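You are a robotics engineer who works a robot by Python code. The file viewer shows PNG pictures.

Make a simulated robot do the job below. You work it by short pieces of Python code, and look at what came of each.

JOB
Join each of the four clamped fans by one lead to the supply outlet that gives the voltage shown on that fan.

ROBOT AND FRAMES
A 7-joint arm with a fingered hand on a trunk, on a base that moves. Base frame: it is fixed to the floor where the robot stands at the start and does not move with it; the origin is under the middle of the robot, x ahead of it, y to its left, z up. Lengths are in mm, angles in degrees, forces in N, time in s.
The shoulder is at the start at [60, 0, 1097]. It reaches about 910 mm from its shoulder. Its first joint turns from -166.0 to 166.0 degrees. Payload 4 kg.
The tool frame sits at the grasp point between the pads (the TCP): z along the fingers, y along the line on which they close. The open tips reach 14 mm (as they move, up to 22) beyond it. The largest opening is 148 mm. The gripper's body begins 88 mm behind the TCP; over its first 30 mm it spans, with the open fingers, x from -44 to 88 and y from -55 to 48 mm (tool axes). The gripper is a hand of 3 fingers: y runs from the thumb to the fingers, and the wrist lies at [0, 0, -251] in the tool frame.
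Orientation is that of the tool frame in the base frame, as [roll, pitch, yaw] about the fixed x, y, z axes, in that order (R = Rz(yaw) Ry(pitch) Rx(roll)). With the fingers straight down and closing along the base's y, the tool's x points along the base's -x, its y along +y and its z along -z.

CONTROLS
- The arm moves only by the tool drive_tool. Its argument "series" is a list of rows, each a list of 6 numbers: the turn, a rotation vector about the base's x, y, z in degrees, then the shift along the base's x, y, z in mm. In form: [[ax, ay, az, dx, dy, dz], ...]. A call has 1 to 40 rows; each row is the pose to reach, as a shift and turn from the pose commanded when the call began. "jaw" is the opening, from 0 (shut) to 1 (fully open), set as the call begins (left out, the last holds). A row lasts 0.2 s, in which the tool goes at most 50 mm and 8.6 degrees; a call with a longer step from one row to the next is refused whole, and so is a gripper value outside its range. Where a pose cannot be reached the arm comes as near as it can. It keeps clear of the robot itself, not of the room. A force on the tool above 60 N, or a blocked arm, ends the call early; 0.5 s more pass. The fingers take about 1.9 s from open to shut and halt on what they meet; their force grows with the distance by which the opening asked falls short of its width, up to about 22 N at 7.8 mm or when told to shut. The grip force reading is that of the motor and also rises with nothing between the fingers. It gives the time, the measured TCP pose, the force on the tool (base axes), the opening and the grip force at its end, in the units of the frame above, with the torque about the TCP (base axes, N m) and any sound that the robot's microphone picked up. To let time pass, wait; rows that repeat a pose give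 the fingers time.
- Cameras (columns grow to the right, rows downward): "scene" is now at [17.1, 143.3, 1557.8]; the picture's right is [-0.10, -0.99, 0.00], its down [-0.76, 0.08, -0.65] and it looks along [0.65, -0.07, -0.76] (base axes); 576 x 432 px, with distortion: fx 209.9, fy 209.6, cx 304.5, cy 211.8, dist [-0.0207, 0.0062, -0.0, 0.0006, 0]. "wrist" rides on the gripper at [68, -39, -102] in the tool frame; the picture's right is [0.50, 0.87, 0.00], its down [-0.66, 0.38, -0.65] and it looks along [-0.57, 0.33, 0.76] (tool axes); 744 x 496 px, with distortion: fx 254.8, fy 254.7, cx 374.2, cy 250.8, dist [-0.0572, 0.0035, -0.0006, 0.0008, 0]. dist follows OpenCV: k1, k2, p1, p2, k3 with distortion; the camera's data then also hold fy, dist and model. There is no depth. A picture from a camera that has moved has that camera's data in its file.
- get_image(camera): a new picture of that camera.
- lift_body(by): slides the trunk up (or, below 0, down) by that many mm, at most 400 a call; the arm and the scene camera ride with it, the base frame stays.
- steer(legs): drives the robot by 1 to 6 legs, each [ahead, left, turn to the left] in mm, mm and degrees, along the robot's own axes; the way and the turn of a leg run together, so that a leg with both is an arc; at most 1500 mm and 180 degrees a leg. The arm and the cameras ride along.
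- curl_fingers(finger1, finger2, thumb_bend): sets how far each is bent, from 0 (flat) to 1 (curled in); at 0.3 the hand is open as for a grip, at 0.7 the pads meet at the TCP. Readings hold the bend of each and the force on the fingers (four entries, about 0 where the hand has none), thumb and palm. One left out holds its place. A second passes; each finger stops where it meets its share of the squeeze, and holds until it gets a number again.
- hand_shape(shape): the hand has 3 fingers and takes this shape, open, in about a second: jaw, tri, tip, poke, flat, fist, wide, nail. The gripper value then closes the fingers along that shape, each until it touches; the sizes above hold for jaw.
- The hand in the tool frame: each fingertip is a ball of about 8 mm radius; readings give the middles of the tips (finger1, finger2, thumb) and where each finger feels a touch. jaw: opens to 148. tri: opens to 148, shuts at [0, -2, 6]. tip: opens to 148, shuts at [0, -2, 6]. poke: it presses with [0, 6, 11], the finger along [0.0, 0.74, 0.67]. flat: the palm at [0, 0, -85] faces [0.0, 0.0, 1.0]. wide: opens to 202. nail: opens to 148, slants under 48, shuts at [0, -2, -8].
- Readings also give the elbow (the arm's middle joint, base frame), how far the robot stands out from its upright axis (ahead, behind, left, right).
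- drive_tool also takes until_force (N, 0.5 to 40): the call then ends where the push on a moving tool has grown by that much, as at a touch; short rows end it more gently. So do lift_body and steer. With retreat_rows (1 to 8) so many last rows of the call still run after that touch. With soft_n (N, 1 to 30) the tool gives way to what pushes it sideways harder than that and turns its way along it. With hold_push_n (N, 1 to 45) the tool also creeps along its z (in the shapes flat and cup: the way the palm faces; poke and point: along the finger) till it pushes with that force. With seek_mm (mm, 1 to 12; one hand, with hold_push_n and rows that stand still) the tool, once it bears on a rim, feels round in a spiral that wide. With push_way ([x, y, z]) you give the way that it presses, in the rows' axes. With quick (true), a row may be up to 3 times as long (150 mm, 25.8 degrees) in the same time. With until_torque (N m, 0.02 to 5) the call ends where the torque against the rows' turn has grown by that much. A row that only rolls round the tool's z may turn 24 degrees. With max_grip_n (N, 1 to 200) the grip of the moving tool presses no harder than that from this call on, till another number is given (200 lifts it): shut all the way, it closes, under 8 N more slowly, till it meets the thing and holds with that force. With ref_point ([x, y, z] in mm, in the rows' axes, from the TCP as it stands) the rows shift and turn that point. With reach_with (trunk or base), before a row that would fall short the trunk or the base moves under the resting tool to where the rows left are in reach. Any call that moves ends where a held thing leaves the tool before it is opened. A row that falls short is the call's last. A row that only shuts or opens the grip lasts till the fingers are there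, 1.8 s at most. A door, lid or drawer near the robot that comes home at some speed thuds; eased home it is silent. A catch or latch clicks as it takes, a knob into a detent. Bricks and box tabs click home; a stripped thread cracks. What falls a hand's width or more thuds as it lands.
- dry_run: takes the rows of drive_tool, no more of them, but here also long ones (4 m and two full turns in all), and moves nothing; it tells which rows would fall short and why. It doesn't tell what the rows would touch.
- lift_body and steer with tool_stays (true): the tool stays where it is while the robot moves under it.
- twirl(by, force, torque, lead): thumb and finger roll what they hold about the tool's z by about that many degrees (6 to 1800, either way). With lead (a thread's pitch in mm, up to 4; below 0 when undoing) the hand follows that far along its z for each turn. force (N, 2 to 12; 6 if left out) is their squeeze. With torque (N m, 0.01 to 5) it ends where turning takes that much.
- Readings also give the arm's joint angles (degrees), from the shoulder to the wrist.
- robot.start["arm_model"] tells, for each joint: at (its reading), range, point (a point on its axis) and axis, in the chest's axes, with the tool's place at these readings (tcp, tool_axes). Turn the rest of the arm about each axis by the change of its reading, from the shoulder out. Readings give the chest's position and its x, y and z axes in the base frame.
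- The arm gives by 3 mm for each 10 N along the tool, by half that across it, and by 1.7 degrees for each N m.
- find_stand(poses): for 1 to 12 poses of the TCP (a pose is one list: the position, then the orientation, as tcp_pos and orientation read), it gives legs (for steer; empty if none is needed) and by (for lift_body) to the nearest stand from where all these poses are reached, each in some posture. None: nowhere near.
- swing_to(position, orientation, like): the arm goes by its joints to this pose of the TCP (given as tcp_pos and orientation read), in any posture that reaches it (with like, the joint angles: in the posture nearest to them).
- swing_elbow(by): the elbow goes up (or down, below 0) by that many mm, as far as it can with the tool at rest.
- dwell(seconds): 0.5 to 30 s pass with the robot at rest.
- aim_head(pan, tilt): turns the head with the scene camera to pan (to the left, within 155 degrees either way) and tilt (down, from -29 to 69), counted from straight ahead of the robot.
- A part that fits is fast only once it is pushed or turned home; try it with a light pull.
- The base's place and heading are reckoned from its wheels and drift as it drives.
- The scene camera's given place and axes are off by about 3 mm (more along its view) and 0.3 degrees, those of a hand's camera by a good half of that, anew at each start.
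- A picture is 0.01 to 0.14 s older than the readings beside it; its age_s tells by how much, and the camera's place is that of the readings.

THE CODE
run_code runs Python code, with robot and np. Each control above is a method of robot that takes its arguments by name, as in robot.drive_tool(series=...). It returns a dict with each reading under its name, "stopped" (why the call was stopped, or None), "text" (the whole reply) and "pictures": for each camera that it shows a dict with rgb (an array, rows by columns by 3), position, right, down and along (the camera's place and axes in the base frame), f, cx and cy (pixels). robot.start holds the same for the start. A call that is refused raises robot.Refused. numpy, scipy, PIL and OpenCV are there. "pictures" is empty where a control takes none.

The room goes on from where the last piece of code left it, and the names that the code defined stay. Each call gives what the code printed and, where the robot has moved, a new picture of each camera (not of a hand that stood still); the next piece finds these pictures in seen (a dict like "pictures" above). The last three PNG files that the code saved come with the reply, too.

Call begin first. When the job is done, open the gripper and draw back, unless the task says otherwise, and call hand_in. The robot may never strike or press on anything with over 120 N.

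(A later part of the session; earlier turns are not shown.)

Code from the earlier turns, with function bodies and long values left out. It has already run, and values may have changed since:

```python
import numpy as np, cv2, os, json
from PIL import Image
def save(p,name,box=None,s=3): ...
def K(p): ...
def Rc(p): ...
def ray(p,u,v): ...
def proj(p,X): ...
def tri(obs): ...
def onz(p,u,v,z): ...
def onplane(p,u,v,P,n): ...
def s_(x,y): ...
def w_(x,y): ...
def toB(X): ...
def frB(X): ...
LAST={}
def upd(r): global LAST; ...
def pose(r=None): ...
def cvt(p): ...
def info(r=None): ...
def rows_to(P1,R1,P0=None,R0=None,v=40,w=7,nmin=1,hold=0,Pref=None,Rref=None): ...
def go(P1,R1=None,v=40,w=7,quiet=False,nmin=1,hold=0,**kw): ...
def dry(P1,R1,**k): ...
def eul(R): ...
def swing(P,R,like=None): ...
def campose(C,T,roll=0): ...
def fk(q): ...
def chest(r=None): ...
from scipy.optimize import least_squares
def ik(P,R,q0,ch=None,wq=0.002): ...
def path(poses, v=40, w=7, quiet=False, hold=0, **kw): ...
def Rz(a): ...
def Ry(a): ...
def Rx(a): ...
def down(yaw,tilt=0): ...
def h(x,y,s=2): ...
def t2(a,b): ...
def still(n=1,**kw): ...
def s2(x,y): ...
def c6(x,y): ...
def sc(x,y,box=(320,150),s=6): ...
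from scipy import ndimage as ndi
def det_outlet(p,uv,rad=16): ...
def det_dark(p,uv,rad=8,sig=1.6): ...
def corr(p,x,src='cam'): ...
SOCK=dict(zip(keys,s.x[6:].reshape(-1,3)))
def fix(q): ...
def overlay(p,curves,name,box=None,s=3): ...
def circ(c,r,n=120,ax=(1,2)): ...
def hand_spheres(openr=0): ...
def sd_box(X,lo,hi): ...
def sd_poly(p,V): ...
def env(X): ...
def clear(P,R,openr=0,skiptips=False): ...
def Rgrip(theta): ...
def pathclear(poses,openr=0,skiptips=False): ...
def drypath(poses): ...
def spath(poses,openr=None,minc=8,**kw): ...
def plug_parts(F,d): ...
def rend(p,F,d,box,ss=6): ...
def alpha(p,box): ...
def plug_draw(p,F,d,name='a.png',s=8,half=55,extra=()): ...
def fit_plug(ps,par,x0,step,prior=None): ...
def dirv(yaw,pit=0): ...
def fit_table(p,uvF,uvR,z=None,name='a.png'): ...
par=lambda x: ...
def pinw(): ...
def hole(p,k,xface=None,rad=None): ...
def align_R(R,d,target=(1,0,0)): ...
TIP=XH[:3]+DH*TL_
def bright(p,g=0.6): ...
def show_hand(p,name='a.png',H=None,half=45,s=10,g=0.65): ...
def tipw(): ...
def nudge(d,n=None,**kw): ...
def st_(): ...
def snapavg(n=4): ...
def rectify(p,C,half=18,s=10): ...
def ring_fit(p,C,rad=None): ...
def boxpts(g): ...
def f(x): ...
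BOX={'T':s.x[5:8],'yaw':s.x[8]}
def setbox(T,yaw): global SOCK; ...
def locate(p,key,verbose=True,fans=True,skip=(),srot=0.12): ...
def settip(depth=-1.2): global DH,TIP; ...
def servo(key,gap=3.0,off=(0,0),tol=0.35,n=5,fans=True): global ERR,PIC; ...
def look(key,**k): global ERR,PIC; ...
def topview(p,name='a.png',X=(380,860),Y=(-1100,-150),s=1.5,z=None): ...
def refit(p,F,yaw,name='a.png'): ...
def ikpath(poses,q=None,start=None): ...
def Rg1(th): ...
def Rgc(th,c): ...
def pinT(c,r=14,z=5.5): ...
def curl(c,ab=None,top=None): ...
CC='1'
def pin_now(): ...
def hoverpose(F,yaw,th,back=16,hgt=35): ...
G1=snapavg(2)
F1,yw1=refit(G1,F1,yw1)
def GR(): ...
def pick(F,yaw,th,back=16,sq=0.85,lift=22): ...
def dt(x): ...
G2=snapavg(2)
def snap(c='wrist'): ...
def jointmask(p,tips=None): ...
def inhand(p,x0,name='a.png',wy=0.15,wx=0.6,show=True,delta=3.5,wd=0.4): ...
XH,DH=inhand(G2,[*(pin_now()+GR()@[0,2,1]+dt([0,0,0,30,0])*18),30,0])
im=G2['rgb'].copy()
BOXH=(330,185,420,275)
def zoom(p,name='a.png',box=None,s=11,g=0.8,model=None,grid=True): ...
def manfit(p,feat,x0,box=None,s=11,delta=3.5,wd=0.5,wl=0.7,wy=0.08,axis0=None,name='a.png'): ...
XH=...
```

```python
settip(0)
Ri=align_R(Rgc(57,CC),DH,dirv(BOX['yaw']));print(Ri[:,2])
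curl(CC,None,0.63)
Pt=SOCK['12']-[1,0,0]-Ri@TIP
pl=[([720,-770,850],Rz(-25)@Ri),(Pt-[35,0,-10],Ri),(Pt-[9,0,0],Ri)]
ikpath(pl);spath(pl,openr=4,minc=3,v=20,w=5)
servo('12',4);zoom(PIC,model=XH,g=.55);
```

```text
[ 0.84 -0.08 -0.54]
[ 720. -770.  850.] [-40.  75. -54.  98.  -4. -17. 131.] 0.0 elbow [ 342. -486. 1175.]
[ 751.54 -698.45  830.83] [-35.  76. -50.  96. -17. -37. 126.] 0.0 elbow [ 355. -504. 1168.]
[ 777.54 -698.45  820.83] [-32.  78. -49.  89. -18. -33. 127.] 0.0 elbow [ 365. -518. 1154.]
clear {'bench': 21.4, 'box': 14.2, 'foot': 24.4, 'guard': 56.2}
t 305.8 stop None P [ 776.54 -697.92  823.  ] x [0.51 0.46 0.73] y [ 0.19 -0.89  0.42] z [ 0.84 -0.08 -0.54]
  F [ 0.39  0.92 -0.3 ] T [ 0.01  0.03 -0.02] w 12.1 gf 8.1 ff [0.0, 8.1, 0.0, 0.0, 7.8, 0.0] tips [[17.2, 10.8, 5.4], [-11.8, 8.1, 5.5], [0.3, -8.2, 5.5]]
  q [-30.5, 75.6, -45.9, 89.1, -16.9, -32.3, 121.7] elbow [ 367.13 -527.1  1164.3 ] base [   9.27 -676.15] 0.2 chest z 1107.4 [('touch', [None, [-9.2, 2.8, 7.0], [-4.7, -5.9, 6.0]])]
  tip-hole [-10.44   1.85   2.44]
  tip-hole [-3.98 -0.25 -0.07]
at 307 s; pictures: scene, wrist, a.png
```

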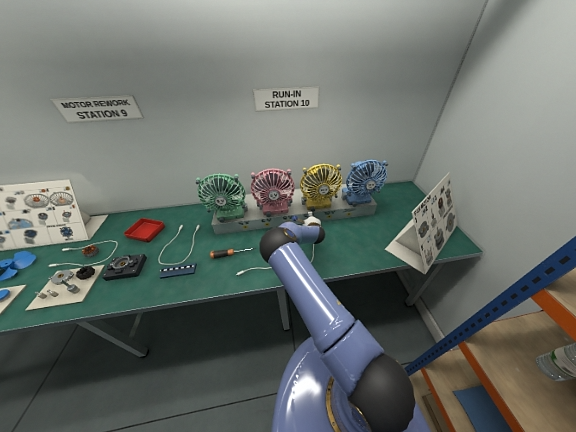

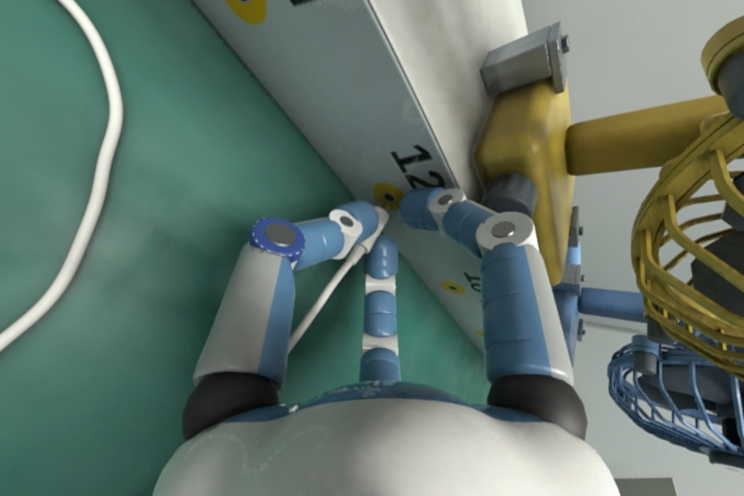

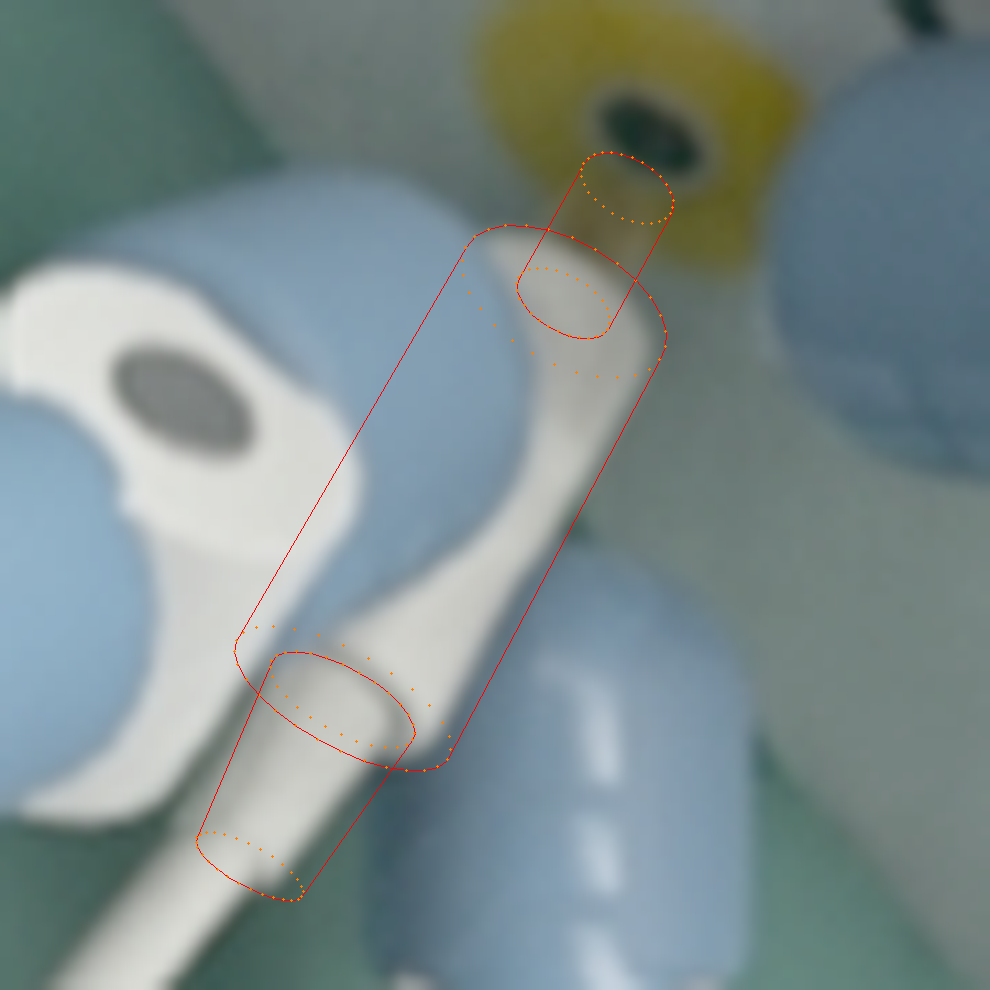

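```python
XH=manfit(PIC,{'front':[(520,236),(575,248),(620,285),(646,335)],'side':[(618,418),(545,545),(445,725)],'arc':[(330,655),(378,685),(405,730)],'relc':[(226,853)],'rel':[(360,785),(283,875),(185,820)]},XH,delta=4.5,name='b.png')
settip(0)
servo('12',3)
nudge([4,0,0],n=8,until_force=1.8);upd(robot.dwell(seconds=.5));st_();look('12')
zoom(PIC,model=XH,g=.55);
```

```text
fit [-0.94  2.46 23.17 32.98 -3.36] sd [0.52 0.46 1.08 1.3  1.03] rms 0.58 ahead 17.8 axis-ref [0.82 4.23 2.8 ] world d [ 1.   -0.03  0.  ]
  tip-hole [-4.2  -0.8  -1.04]
  tip-hole [-2.03  0.23 -0.04]
t 309.7 tip [ 814.76 -704.32  809.38] F [-0.59  0.65  0.25] T [ 0.03 -0.01 -0.04] ff [0.0, 7.7, 0.0, 0.0, 8.3, 0.0] pin [-5.55  0.1   5.9 ] 28.6  []
  tip-hole [-0.16 -0.7  -0.74]
at 310 s; pictures: scene, wrist, b.png, a.png
```

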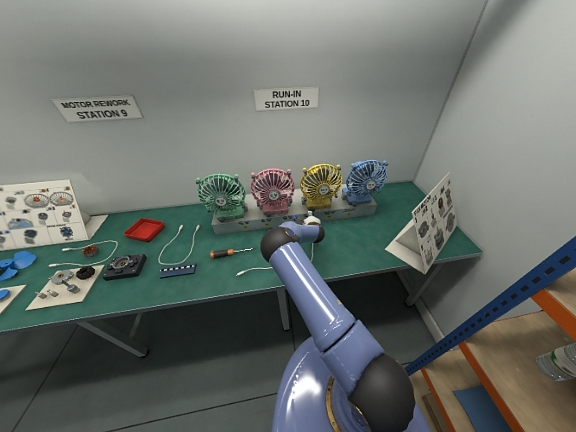

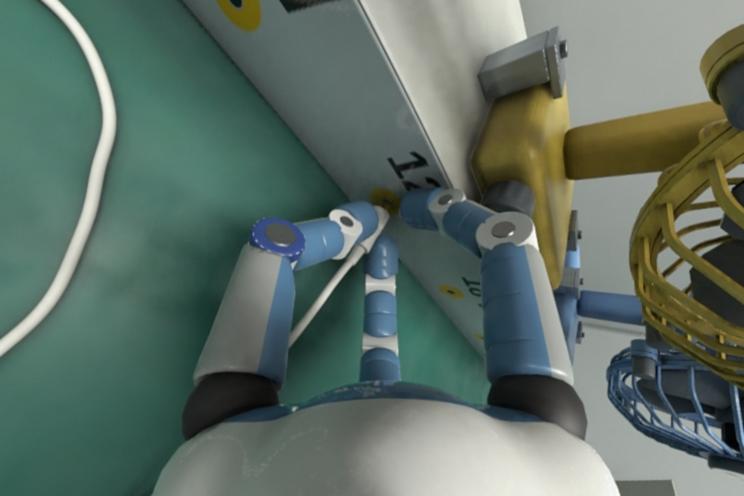

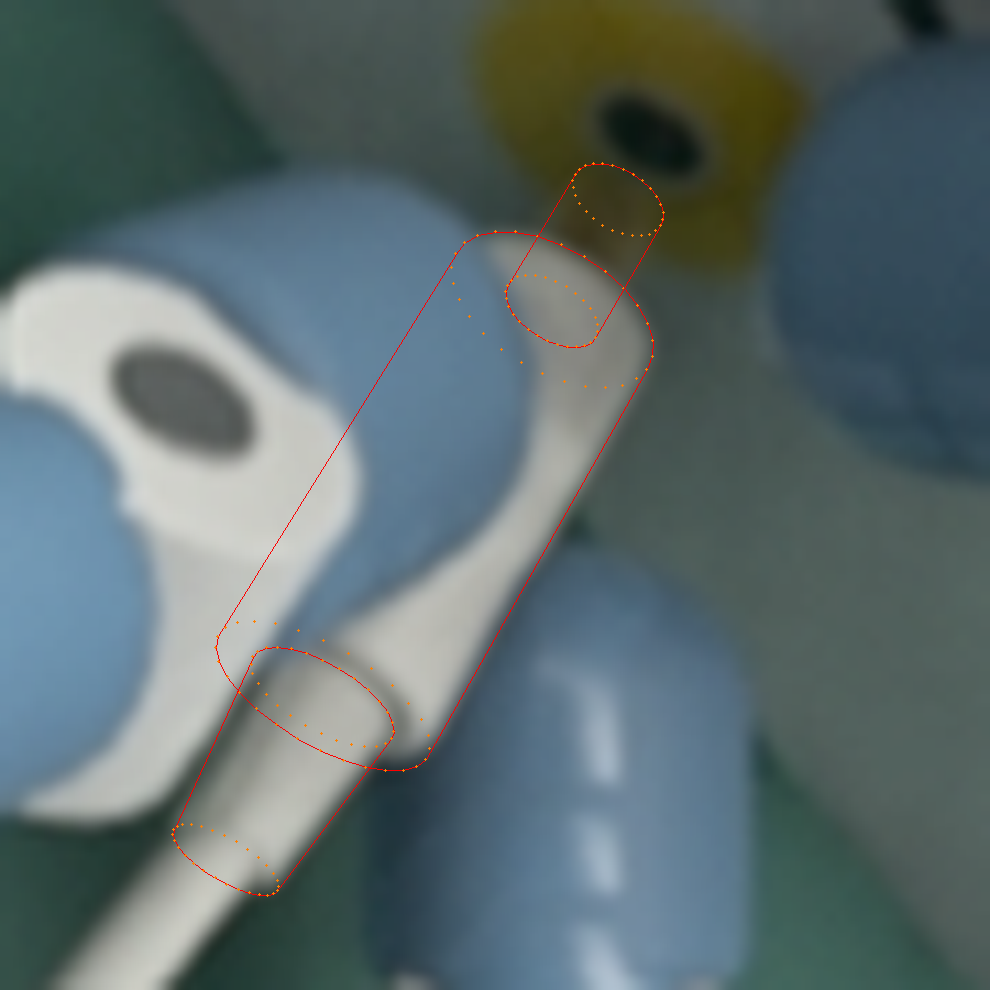

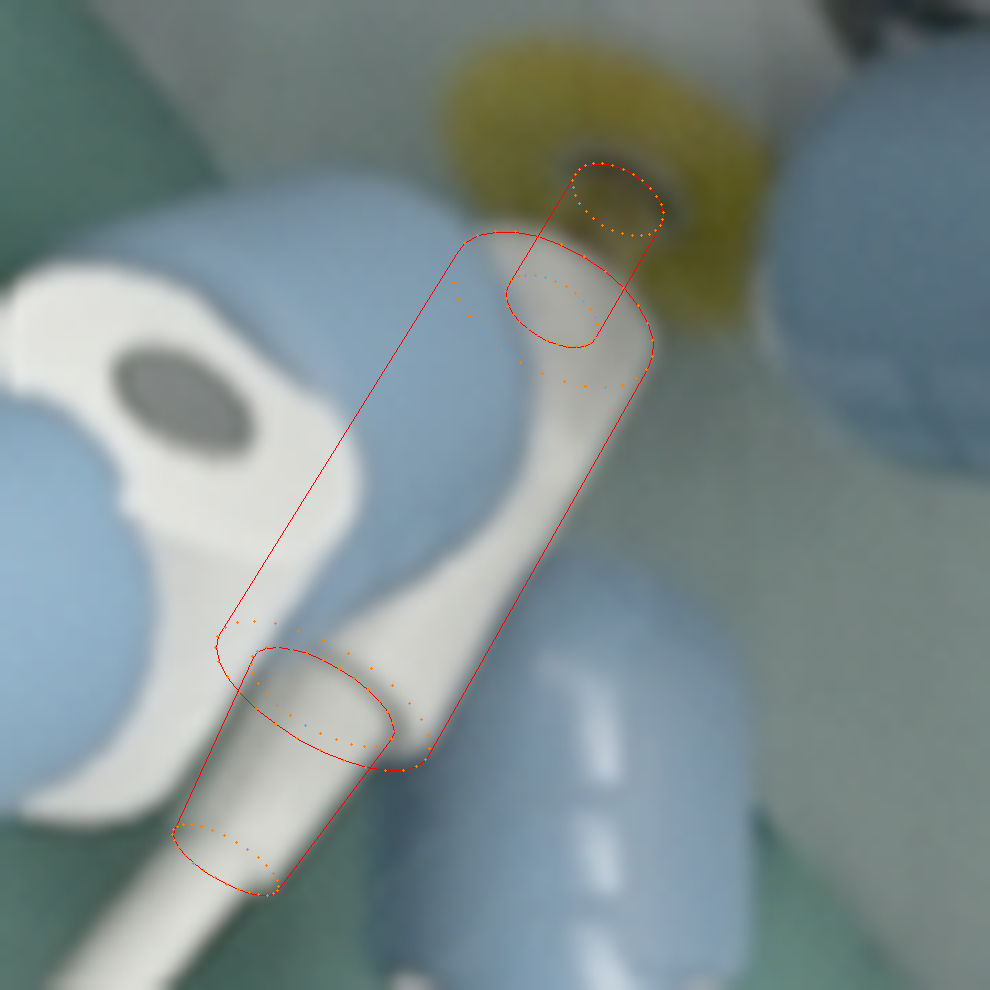

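```python
curl(CC,None,0.665)
def Fm(): return toB(LAST.get('mean force',LAST['wrist_force']))
def pushstep(dx,k=0.6,lim=0.8):
    F=Fm();d=np.r_[dx,np.clip(k*F[1:],-lim,lim)]
    nudge(d,n=2);upd(robot.dwell(seconds=.5));st_()
nudge([1.5,0.5,0.5],n=2);upd(robot.dwell(seconds=.5));st_()
for i in range(3):
    if Fm()[0]<-5: break
    pushstep(1.5)
look('12');zoom(PIC,model=XH,g=.55);
```

```text
t 312.0 tip [ 816.08 -704.31  809.71] F [-2.4   0.5   0.21] T [0.01 0.04 0.  ] ff [0.1, 8.0, 0.0, 0.1, 8.3, 0.0] pin [-5.9 -0.4  5.8] 25.5  []
t 313.3 tip [ 817.05 -704.31  808.88] F [-3.99  0.67  0.59] T [0.01 0.06 0.01] ff [0.0, 8.3, 0.0, 0.0, 8.5, 0.1] pin [-5.9 -0.4  5.8] 25.5  []
t 314.3 tip [ 817.06 -703.77  810.28] F [-4.26  0.53  0.37] T [-0.    0.02  0.  ] ff [0.1, 8.5, 0.1, 0.0, 8.3, 0.0] pin [-5.9 -0.4  5.8] 25.5  []
t 315.5 tip [ 818.36 -703.02  809.58] F [-5.33  0.11  0.07] T [ 0.01  0.05 -0.01] ff [0.0, 8.4, 0.0, 0.1, 7.7, 0.0] pin [-6.3  -0.15  5.85] 25.700000000000003  []
  tip-hole [ 3.91 -0.51  1.18]
at 315 s; pictures: scene, wrist, a.png
```

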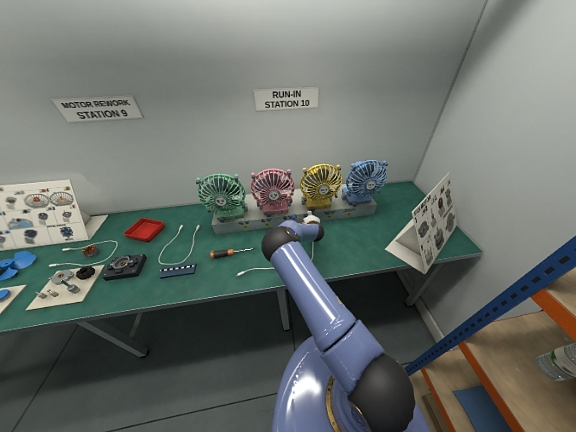

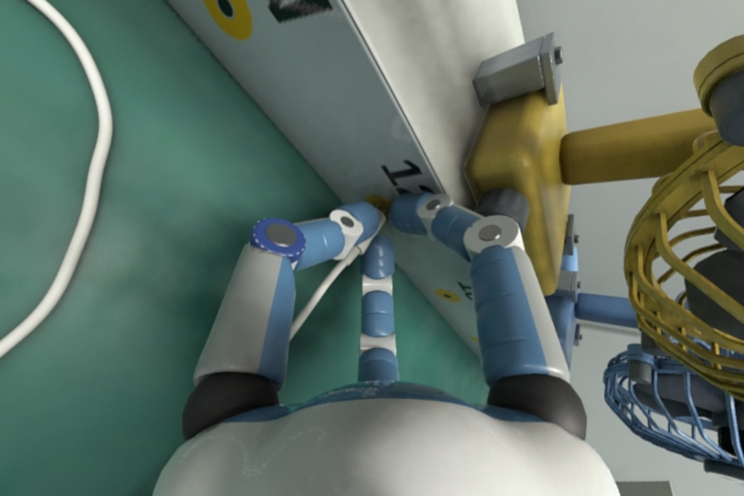

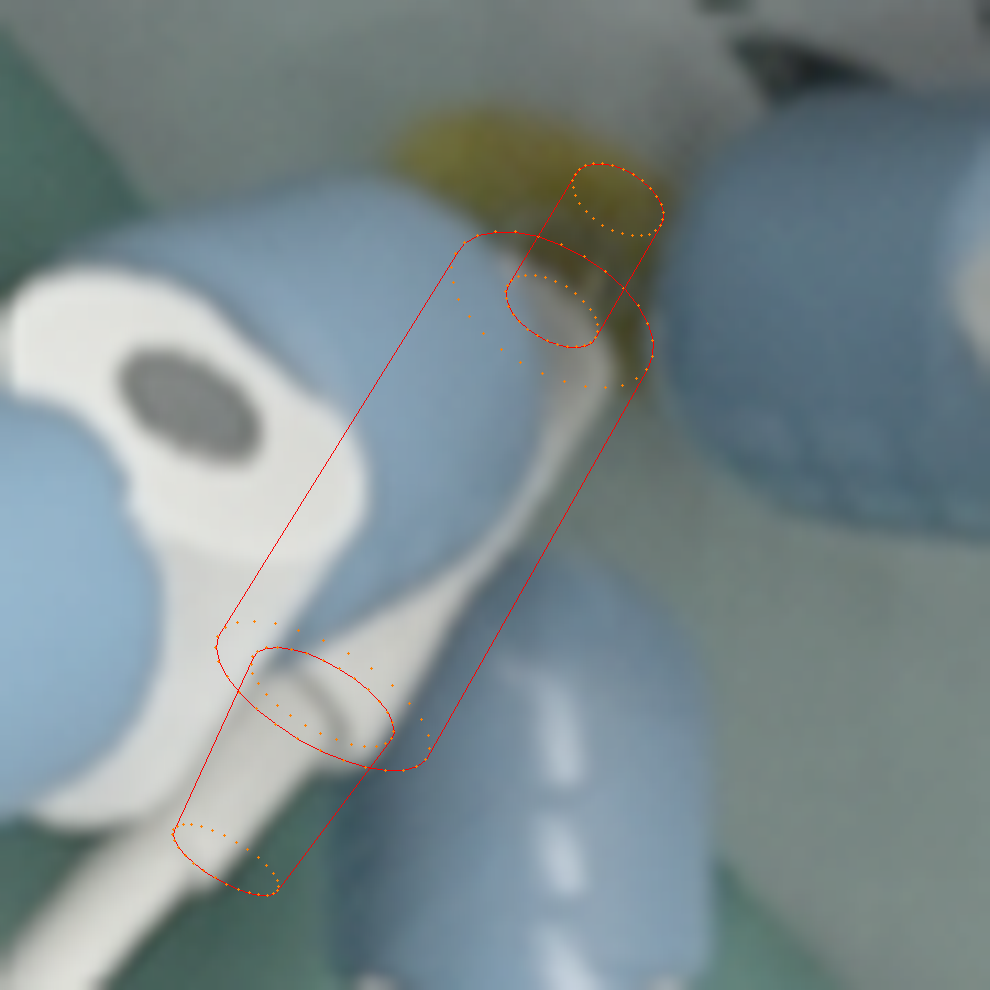

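```python
nudge([-14,0,0],v=3);st_()
curl(CC,None,0.58)
P,R=pose()
pl=[([735,-760,822],Rz(-30)@Rgc(55,CC)),([735,-900,822],Rz(-55)@Rgc(45,CC)),([750,-990,816],Rz(-65)@Rgc(35,CC))]
ikpath(pl);spath(pl,openr=4,minc=3,v=20,w=4)
```

```text
t 316.7 tip [ 807.94 -702.97  810.21] F [0.13 0.05 0.3 ] T [-0.01  0.01  0.01] ff [0.1, 7.3, 0.1, 0.0, 7.2, 0.1] pin [-5.8  -0.55  5.35] 25.6  []
[ 735. -760.  822.] [-37.  77. -50.  92.  -2. -13. 127.] 0.0 elbow [ 350. -500. 1161.]
[ 735. -900.  822.] [-14.  74. -41.  70.  -0.  17. 125.] 0.0 elbow [ 393. -618. 1171.]
[ 750. -990.  816.] [  8.  85. -34.  31.   5.  45. 117.] 0.0 elbow [ 398. -743. 1108.]
NOT MOVED {'bench': 17.8, 'box': 19.2, 'guard': -8.9, 'foot': 24.6} every row is in reach
Traceback (most recent call last):
  File "code82", line 6, in <module>
    ikpath(pl);spath(pl,openr=4,minc=3,v=20,w=4)
               ~~~~~^^^^^^^^^^^^^^^^^^^^^^^^^^^^
  File "code40", line 19, in spath
    print('NOT MOVED',m,d);raise RuntimeError('path')
                           ^^^^^^^^^^^^^^^^^^^^^^^^^^
RuntimeError: path
at 318 s; pictures: scene, wrist
```

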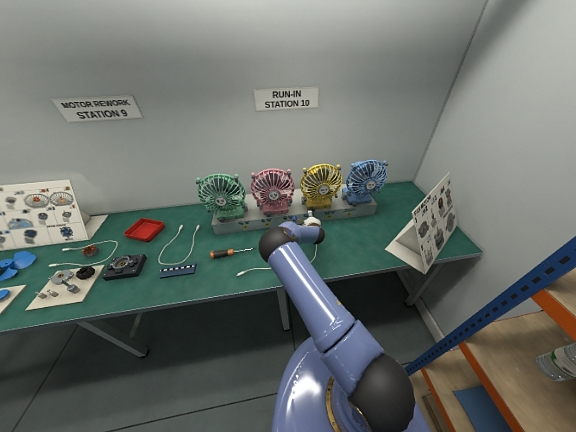

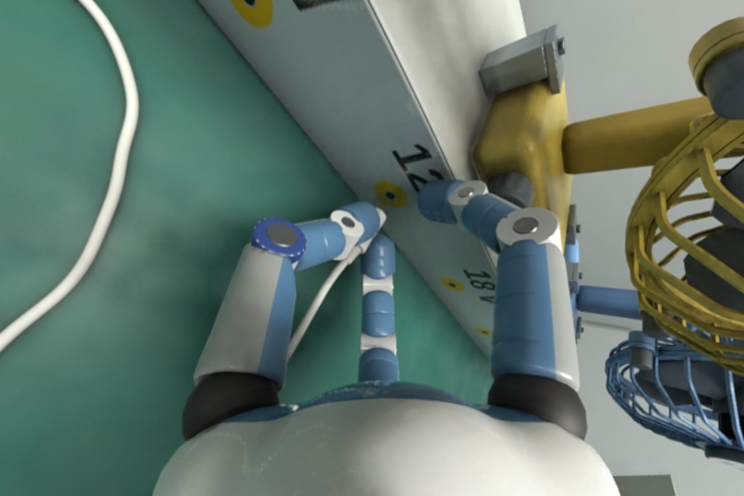

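```python
pl=[([725,-760,822],Rz(-25)@Rgc(55,CC)),([725,-900,822],Rz(-45)@Rgc(55,CC)),([735,-985,812],Rz(-50)@Rgc(55,CC))]
ikpath(pl);spath(pl,openr=4,minc=3,v=20,w=4)
nudge([0,0,-16],n=16,until_force=2.0);print(pinw())
curl(CC,0.655);curl(CC,0.61)
for i in range(2):
    r=nudge([-15,15,35],v=10)
    if not r['stopped']: break
info()
S=snap('scene');topview(S,s=1.2,X=(380,860),Y=(-1200,-150));
```

```text
[ 725. -760.  822.] [-36.  75. -49.  97.  -5. -20. 126.] 0.0 elbow [ 351. -505. 1171.]
[ 725. -900.  822.] [-23.  79. -51.  84.  -1.  -5. 130.] 0.0 elbow [ 385. -570. 1150.]
[ 735. -985.  812.] [-11.  82. -49.  72.  -2.  -0. 128.] 0.0 elbow [ 402. -640. 1129.]
clear {'bench': 12.7, 'box': 22.7, 'guard': 48.8, 'foot': 27.4}
t 320.3 stop stopped in row 12: the held thing left the tool; the commanded pose is now the measured one P [ 724.16 -836.27  821.7 ] x [0.7  0.11 0.71] y [-0.28 -0.87  0.41] z [ 0.66 -0.48 -0.58]
  F [-0.78  0.98  0.3 ] T [0.01 0.02 0.  ] w 19.3 gf 0.0 ff [0.0, 0.0, 0.1, 0.1, 0.1, 0.0] tips [[26.7, 15.6, 5.3], [-9.7, 2.9, 4.1], [0.4, -5.4, 2.3]]
  q [-28.6, 75.8, -48.9, 91.6, -0.2, -12.9, 123.7] elbow [ 369.48 -542.24 1169.1 ] base [   9.27 -676.15] 0.2 chest z 1107.2 []
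[ 723.99 -837.59  802.05]
t 327.5 stop None P [ 708.8  -822.32  840.  ] x [0.7  0.11 0.71] y [-0.28 -0.87  0.41] z [ 0.66 -0.48 -0.58]
  F [-0.3 -0.2 -0.5] T [-0.03  0.05 -0.01] w 33.6 gf 0.1 ff [0.1, 0.0, 0.0, 0.1, 0.0, 0.0] tips [[26.7, 15.6, 5.3], [-21.3, 12.3, 5.6], [1.3, -23.8, 6.0]]
  q [-31.9, 72.2, -49.5, 96.9, 0.7, -13.5, 122.1] elbow [ 359.45 -526.   1189.4 ] base [   9.27 -676.15] 0.2 chest z 1107.2 []
at 327 s; pictures: scene, wrist, a.png
```

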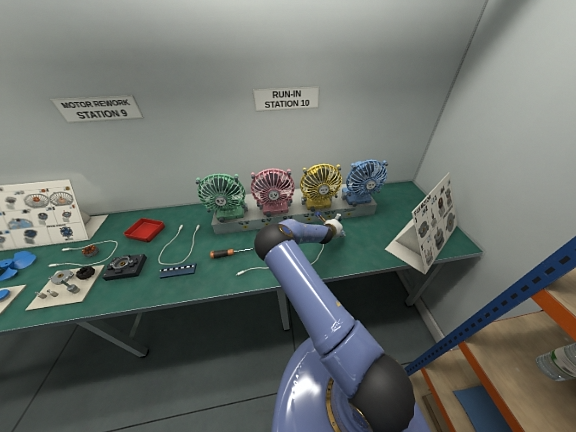

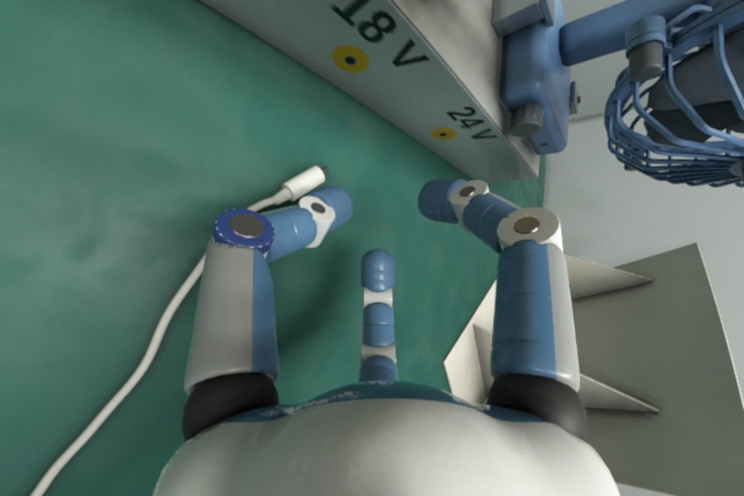

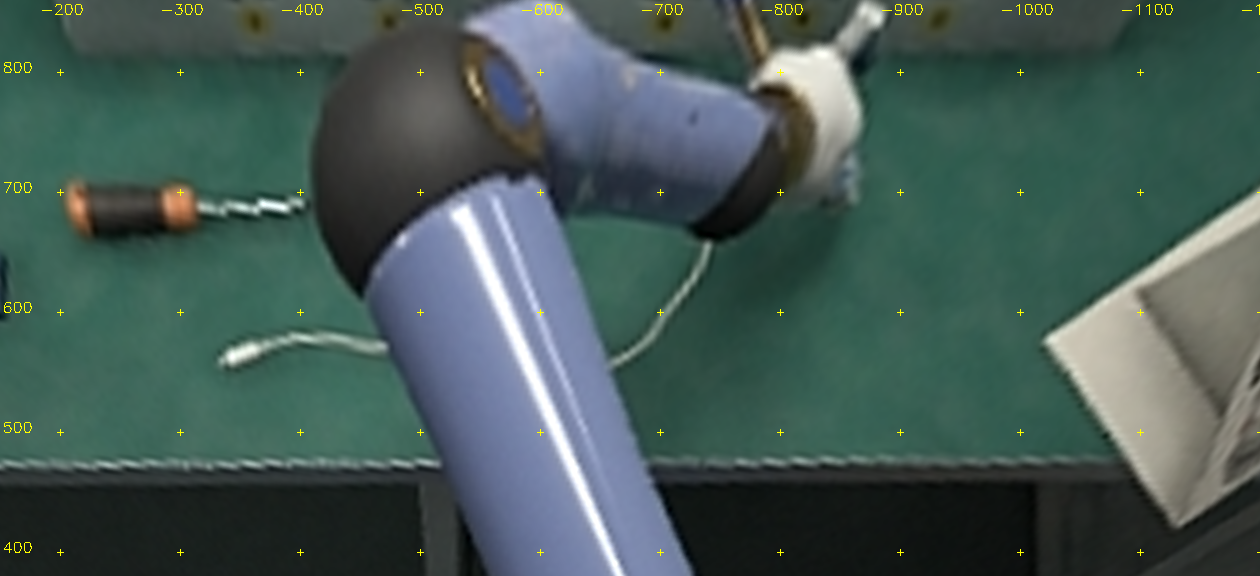

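```python
CC='T';upd(robot.hand_shape(shape='tip'));still(2,jaw=0.3);curl(CC,0.6,0.55)
F1,yw1=np.array([558,-337,786.]),107.
P,R=hoverpose(F1,yw1,20,hgt=60)
pl=[([650,-760,920],down(-10,25)),([580,-520,900],down(10,5)),(P,R)]
ikpath(pl);spath(pl)
G1=snapavg(2);plug_draw(G1,F1,dirv(yw1));
```

```text
[ 650. -760.  920.] [ 7. 37. -1. 99. -1. 19. 94.] 0.0 elbow [ 297. -706. 1354.]
[ 580. -520.  900.] [-14.  41.   4.  90.  -5.  44. 101.] 0.0 elbow [ 307. -612. 1336.]
[ 561.3  -347.81  853.56] [-15.  58.  18.  72.   6.  49.  94.] 0.0 elbow [ 356. -587. 1257.]
clear {'bench': 44.4}
t 335.9 stop None P [ 560.68 -345.8   855.7 ] x [0.96 0.3  0.  ] y [ 0.28 -0.9  -0.34] z [-0.1   0.33 -0.94]
  F [0.12 0.28 0.4 ] T [-0.06 -0.03  0.01] w 38.3 gf 0.0 ff [0.0, 0.1, 0.0, 0.1, 0.1, 0.0] tips [[22.0, 13.2, 6.0], [-23.2, 12.6, 5.1], [-0.1, -35.6, 6.0]]
  q [-9.2, 59.5, 28.5, 72.8, -6.0, 48.6, 100.8] elbow [ 366.68 -608.45 1252.5 ] base [   9.27 -676.15] 0.2 chest z 1107.4 []
at 336 s; pictures: scene, wrist, a.png
```

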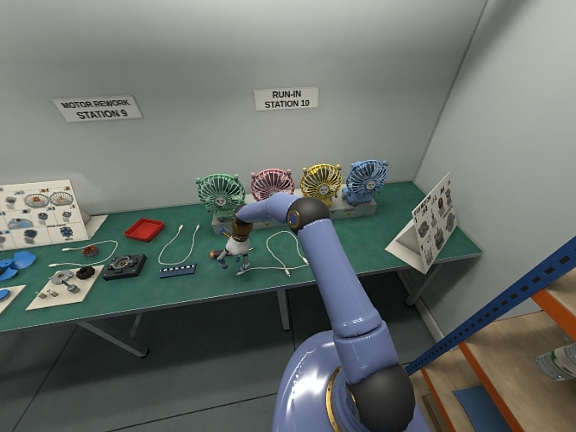

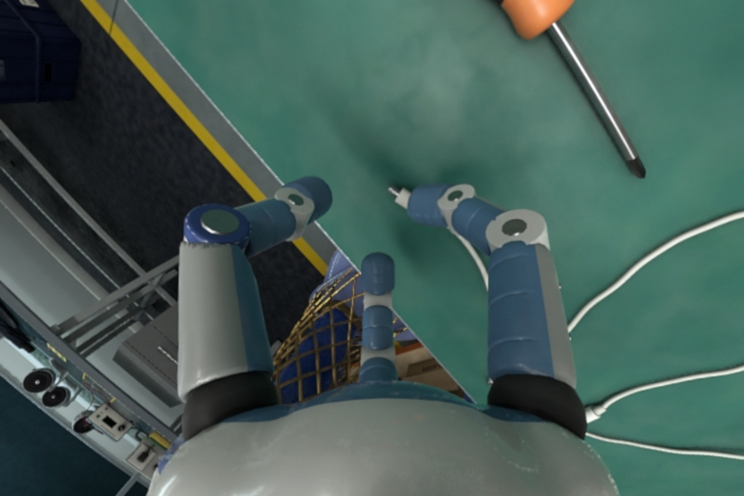

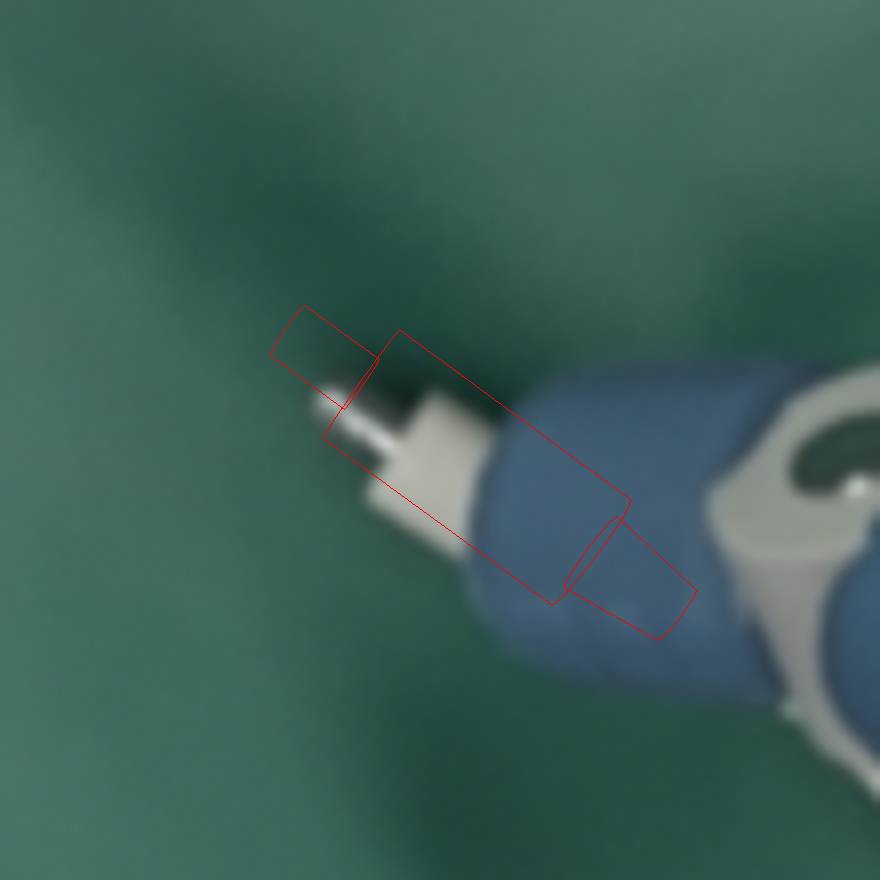

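```python
F1=onz(G1,400,194,786);print(F1)
def lookpick(F,yaw,th,back=14,name='a.png',hgt=20):
    curl(CC,0.58)
    P,R=hoverpose(F,yaw,th,back,hgt);go(P,R,v=10,quiet=True)
    p=snapavg(2);F2,y2=refit(p,F,yaw,name)
    if np.linalg.norm(F2-F)>8 or abs(y2-yaw)>25: raise RuntimeError('fit jumped')
    pick(F2,y2,th,back,sq=0.95);return F2,y2
F1,yw1=lookpick(F1,107,20)
```

```text
[ 558.34 -344.23  786.  ]
plug [ 556.93 -345.22  110.84] 0.159
t 342.9 stop stopped in row 13: the force on the tool changed by as much as was asked; the commanded pose now lies on the row's line, as far along as the tool got P [ 559.79 -354.01  800.4 ] x [ 0.94  0.35 -0.  ] y [ 0.33 -0.88 -0.34] z [-0.12  0.32 -0.94]
  F [ 0.47 -0.42  2.8 ] T [0.01 0.03 0.02] w 34.1 gf 1.3 ff [1.4, 1.3, 0.0, 0.1, 0.0, 0.1] tips [[18.0, 9.5, 5.9], [-18.3, 10.9, 5.6], [0.1, -34.6, 7.0]]
  q [-8.8, 66.3, 28.7, 70.7, -8.6, 46.1, 96.6] elbow [ 379.92 -608.77 1215.4 ] base [   9.27 -676.15] 0.2 chest z 1107.4 [('touch', [[15.2, 14.2, 15.5], [-15.7, 14.6, 16.4], None])]
touch [ 562.33 -361.23  791.54]
touch [ 561.74 -358.8   789.36] [-0.98 -0.01  2.3 ] [[13.1, 8.4, 5.7], [-13.3, 8.0, 5.9], [0.1, -34.6, 7.0]]
t 347.2 stop None P [ 559.52 -353.89  798.1 ] x [ 0.94  0.35 -0.  ] y [ 0.33 -0.88 -0.34] z [-0.12  0.32 -0.94]
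  F [0.38 0.38 1.  ] T [-0.01  0.   -0.01] w 24.0 gf 5.1 ff [5.6, 5.8, 0.0, 0.0, 0.1, 0.0] tips [[11.4, 2.2, 4.3], [-11.2, 5.9, 4.5], [0.1, -34.6, 7.0]]
  q [-8.8, 66.4, 28.6, 70.6, -8.5, 46.0, 96.5] elbow [ 381.38 -609.17 1208.4 ] base [   9.27 -676.15] 0.2 chest z 1107.4 [('touch', [[5.5, 3.3, 6.2], [-6.3, 4.6, 5.5], None])]
t 348.6 stop None P [ 560.28 -353.13  819.5 ] x [ 0.94  0.35 -0.  ] y [ 0.33 -0.88 -0.34] z [-0.12  0.32 -0.94]
  F [-0.39 -0.16 -0.1 ] T [ 0.    0.   -0.02] w 23.8 gf 5.5 ff [5.8, 5.8, 0.2, 0.0, 0.0, 0.1] tips [[10.3, 2.8, 4.2], [-11.2, 5.9, 4.5], [0.1, -34.6, 7.0]]
  q [-8.7, 63.9, 28.8, 71.3, -7.9, 47.7, 96.9] elbow [ 375.97 -608.6  1228.4 ] base [   9.27 -676.15] 0.2 chest z 1107.4 [('touch', [[5.3, 3.0, 6.0], [-5.3, 5.1, 4.6], None])]
at 349 s; pictures: scene, wrist, a.png
```

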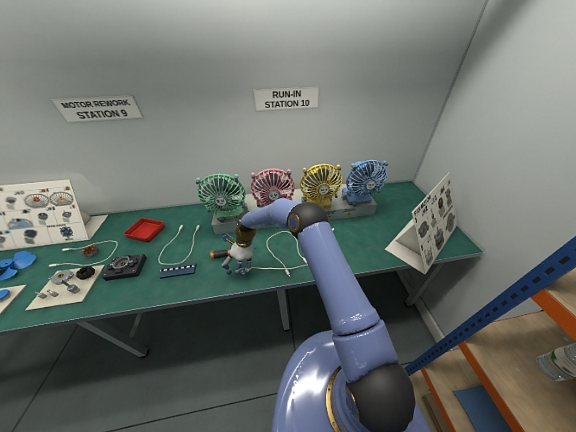

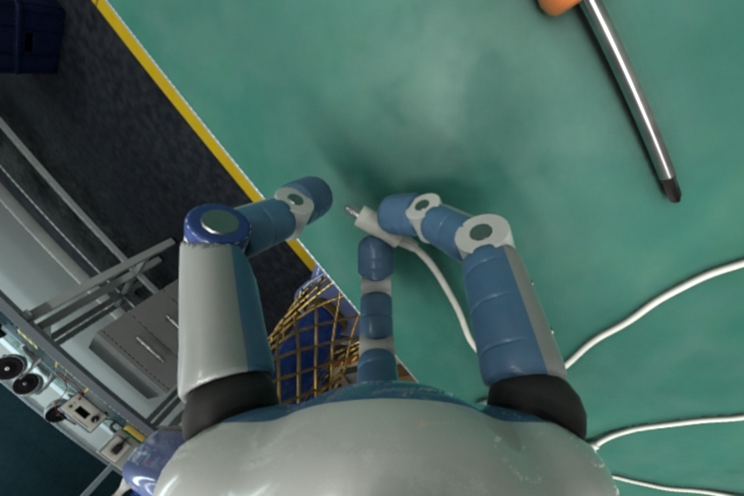

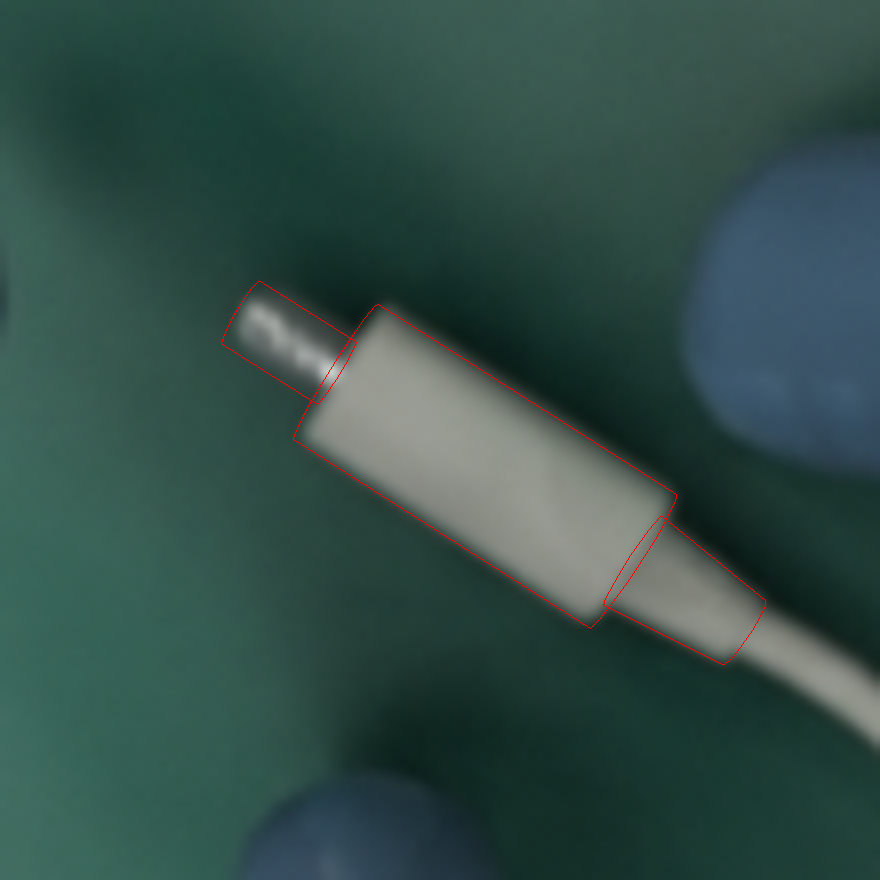

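```python
pl=[([570,-420,900],Rz(130)@Rgrip(15)),([560,-580,930],Rz(170)@Rgrip(10)),([520,-700,880],Rz(180)@Rgrip(10)),([480,-720,830],Rz(180)@Rgrip(10))]
spath(pl,v=25,w=6)
S=snap('scene');topview(S,s=1.2,X=(380,860),Y=(-1200,-150));
```

```text
clear {'bench': 32.1}
t 353.3 stop None P [ 479.03 -720.51  832.9 ] x [-0.01  1.   -0.  ] y [ 0.98  0.01 -0.17] z [-0.17 -0.   -0.98]
  F [-0.42  0.29  1.1 ] T [ 0.01 -0.01  0.  ] w 23.8 gf 5.1 ff [5.1, 5.1, 0.1, 0.0, 0.0, 0.1] tips [[10.3, 2.8, 4.2], [-11.2, 5.9, 4.5], [0.1, -34.6, 7.0]]
  q [31.1, 47.6, 33.2, 105.2, -33.9, 48.6, 20.9] elbow [ 307.76 -797.81 1311.4 ] base [   9.27 -676.15] 0.2 chest z 1107.1 [('touch', [[4.7, 3.3, 6.1], [-5.9, 5.0, 6.3], None])]
at 353 s; pictures: scene, wrist, a.png
```

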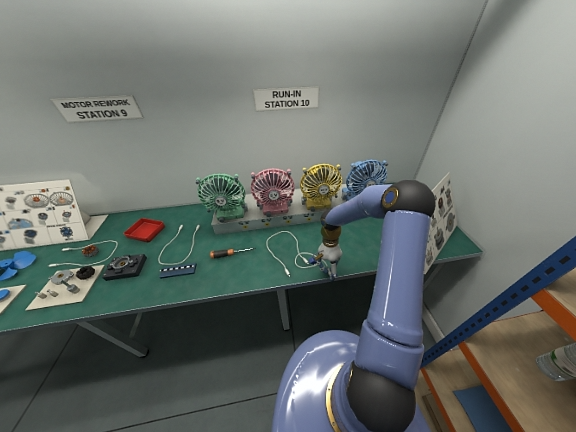

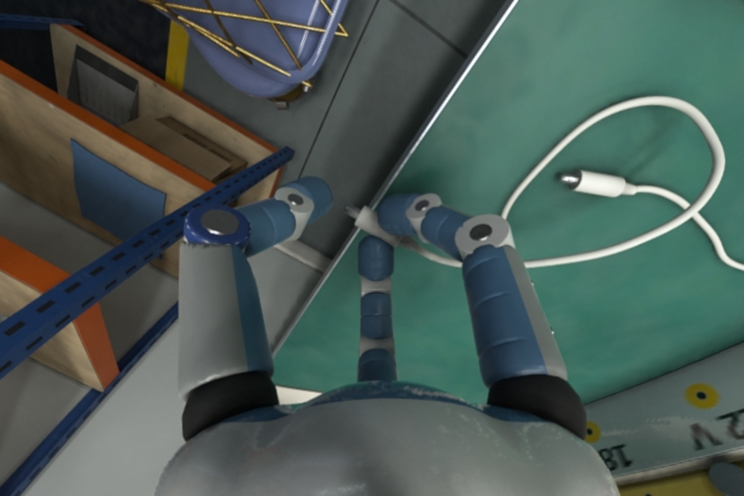

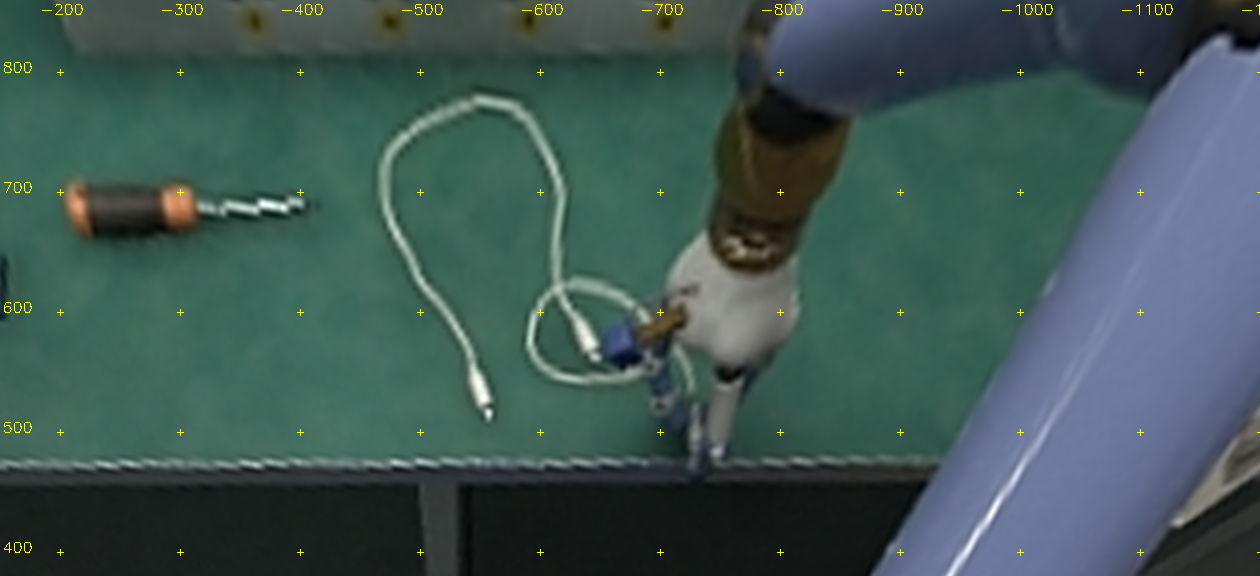

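```python
pl=[([440,-745,810],Rz(180)@Rgrip(-5)),([422,-750,762],Rz(180)@Rgrip(-20))]
spath(pl,v=12,w=4,openr=4)
S=snap('scene');topview(S,s=1.2,X=(380,860),Y=(-1200,-150));
```

```text
clear {'bench': 21.1}
t 355.9 stop None P [ 421.83 -750.36  759.5 ] x [-0.  1. -0.] y [0.94 0.   0.34] z [ 0.34  0.   -0.94]
  F [0.42 0.47 0.  ] T [-0.01 -0.01  0.01] w 24.5 gf 5.0 ff [5.3, 5.2, 0.1, 0.0, 0.1, 0.0] tips [[10.6, 2.9, 3.9], [-10.1, 5.8, 3.3], [0.1, -34.6, 7.0]]
  q [-7.8, 48.8, -23.9, 138.5, -39.4, -32.1, 33.0] elbow [ 339.32 -652.22 1303.4 ] base [   9.27 -676.15] 0.2 chest z 1107.9 [('touch', [[4.6, 4.9, 11.2], [-5.2, 7.2, 10.1], None])]
at 356 s; pictures: scene, wrist, a.png
```

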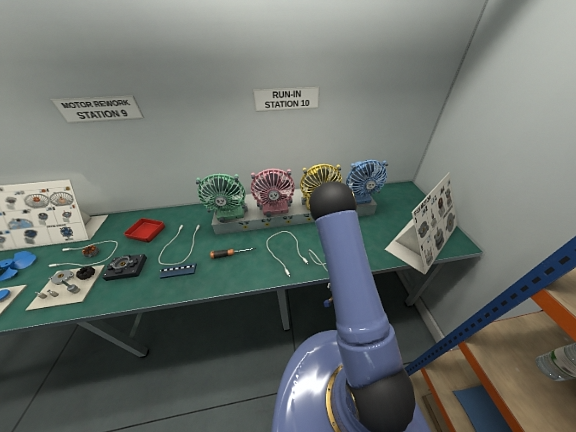

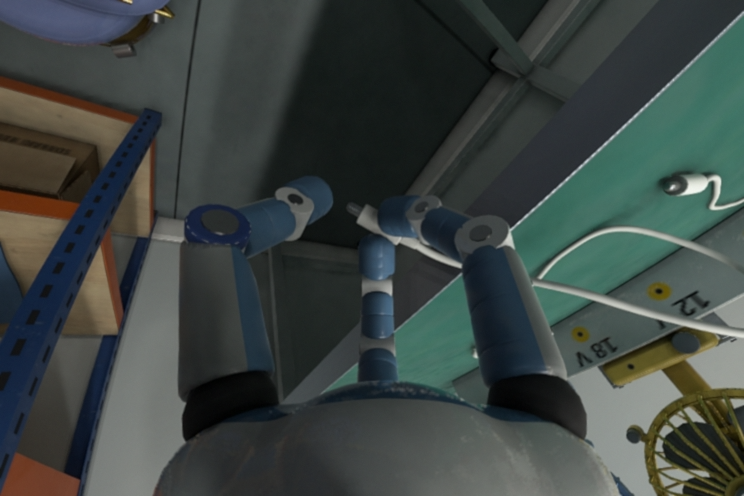

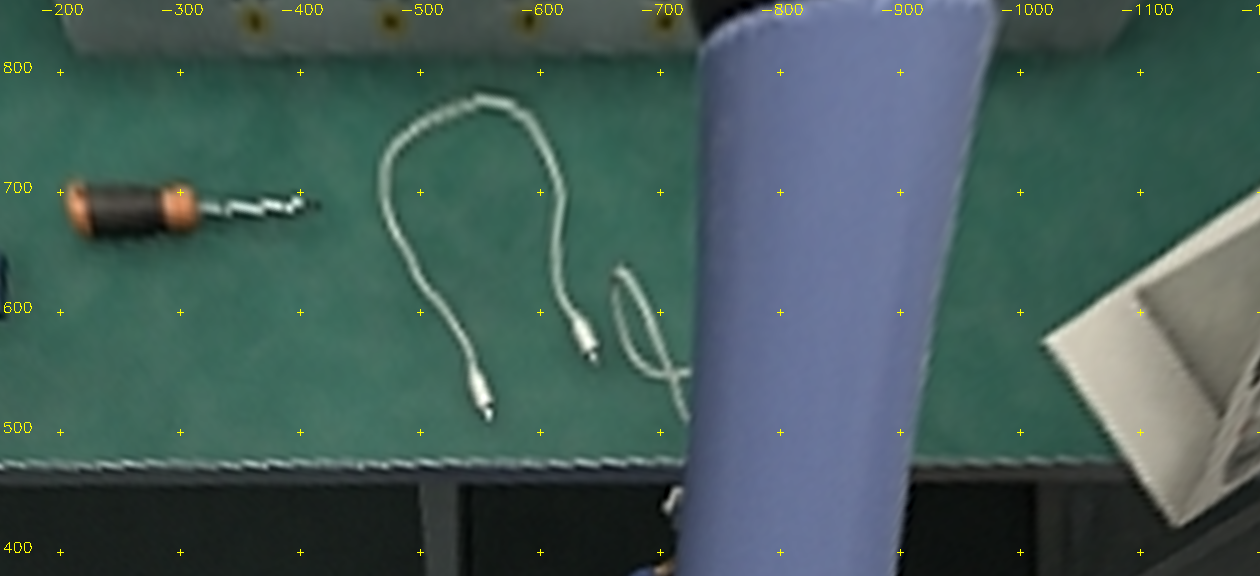

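```python
upd(robot.hand_shape(shape='tip'));upd(robot.dwell(seconds=2.0));info()
G1=snap();save(G1,'a.png',None,2)
```

```text
t 359.9 stop None P [ 421.66 -750.51  759.4 ] x [-0.  1. -0.] y [0.94 0.   0.34] z [ 0.34 -0.   -0.94]
  F [ 1.13  0.61 -0.2 ] T [-0.03 -0.02  0.  ] w 147.8 gf 0.1 ff [0.0, 0.0, 0.0, 0.1, 0.0, 0.1] tips [[70.8, 40.8, 5.7], [-70.2, 41.2, 6.0], [0.1, -81.2, 6.0]]
  q [-7.8, 48.8, -23.9, 138.5, -39.3, -32.0, 33.0] elbow [ 342.15 -653.21 1303.7 ] base [   9.27 -676.15] 0.2 chest z 1107.9 []
at 360 s; pictures: scene, wrist, a.png
```

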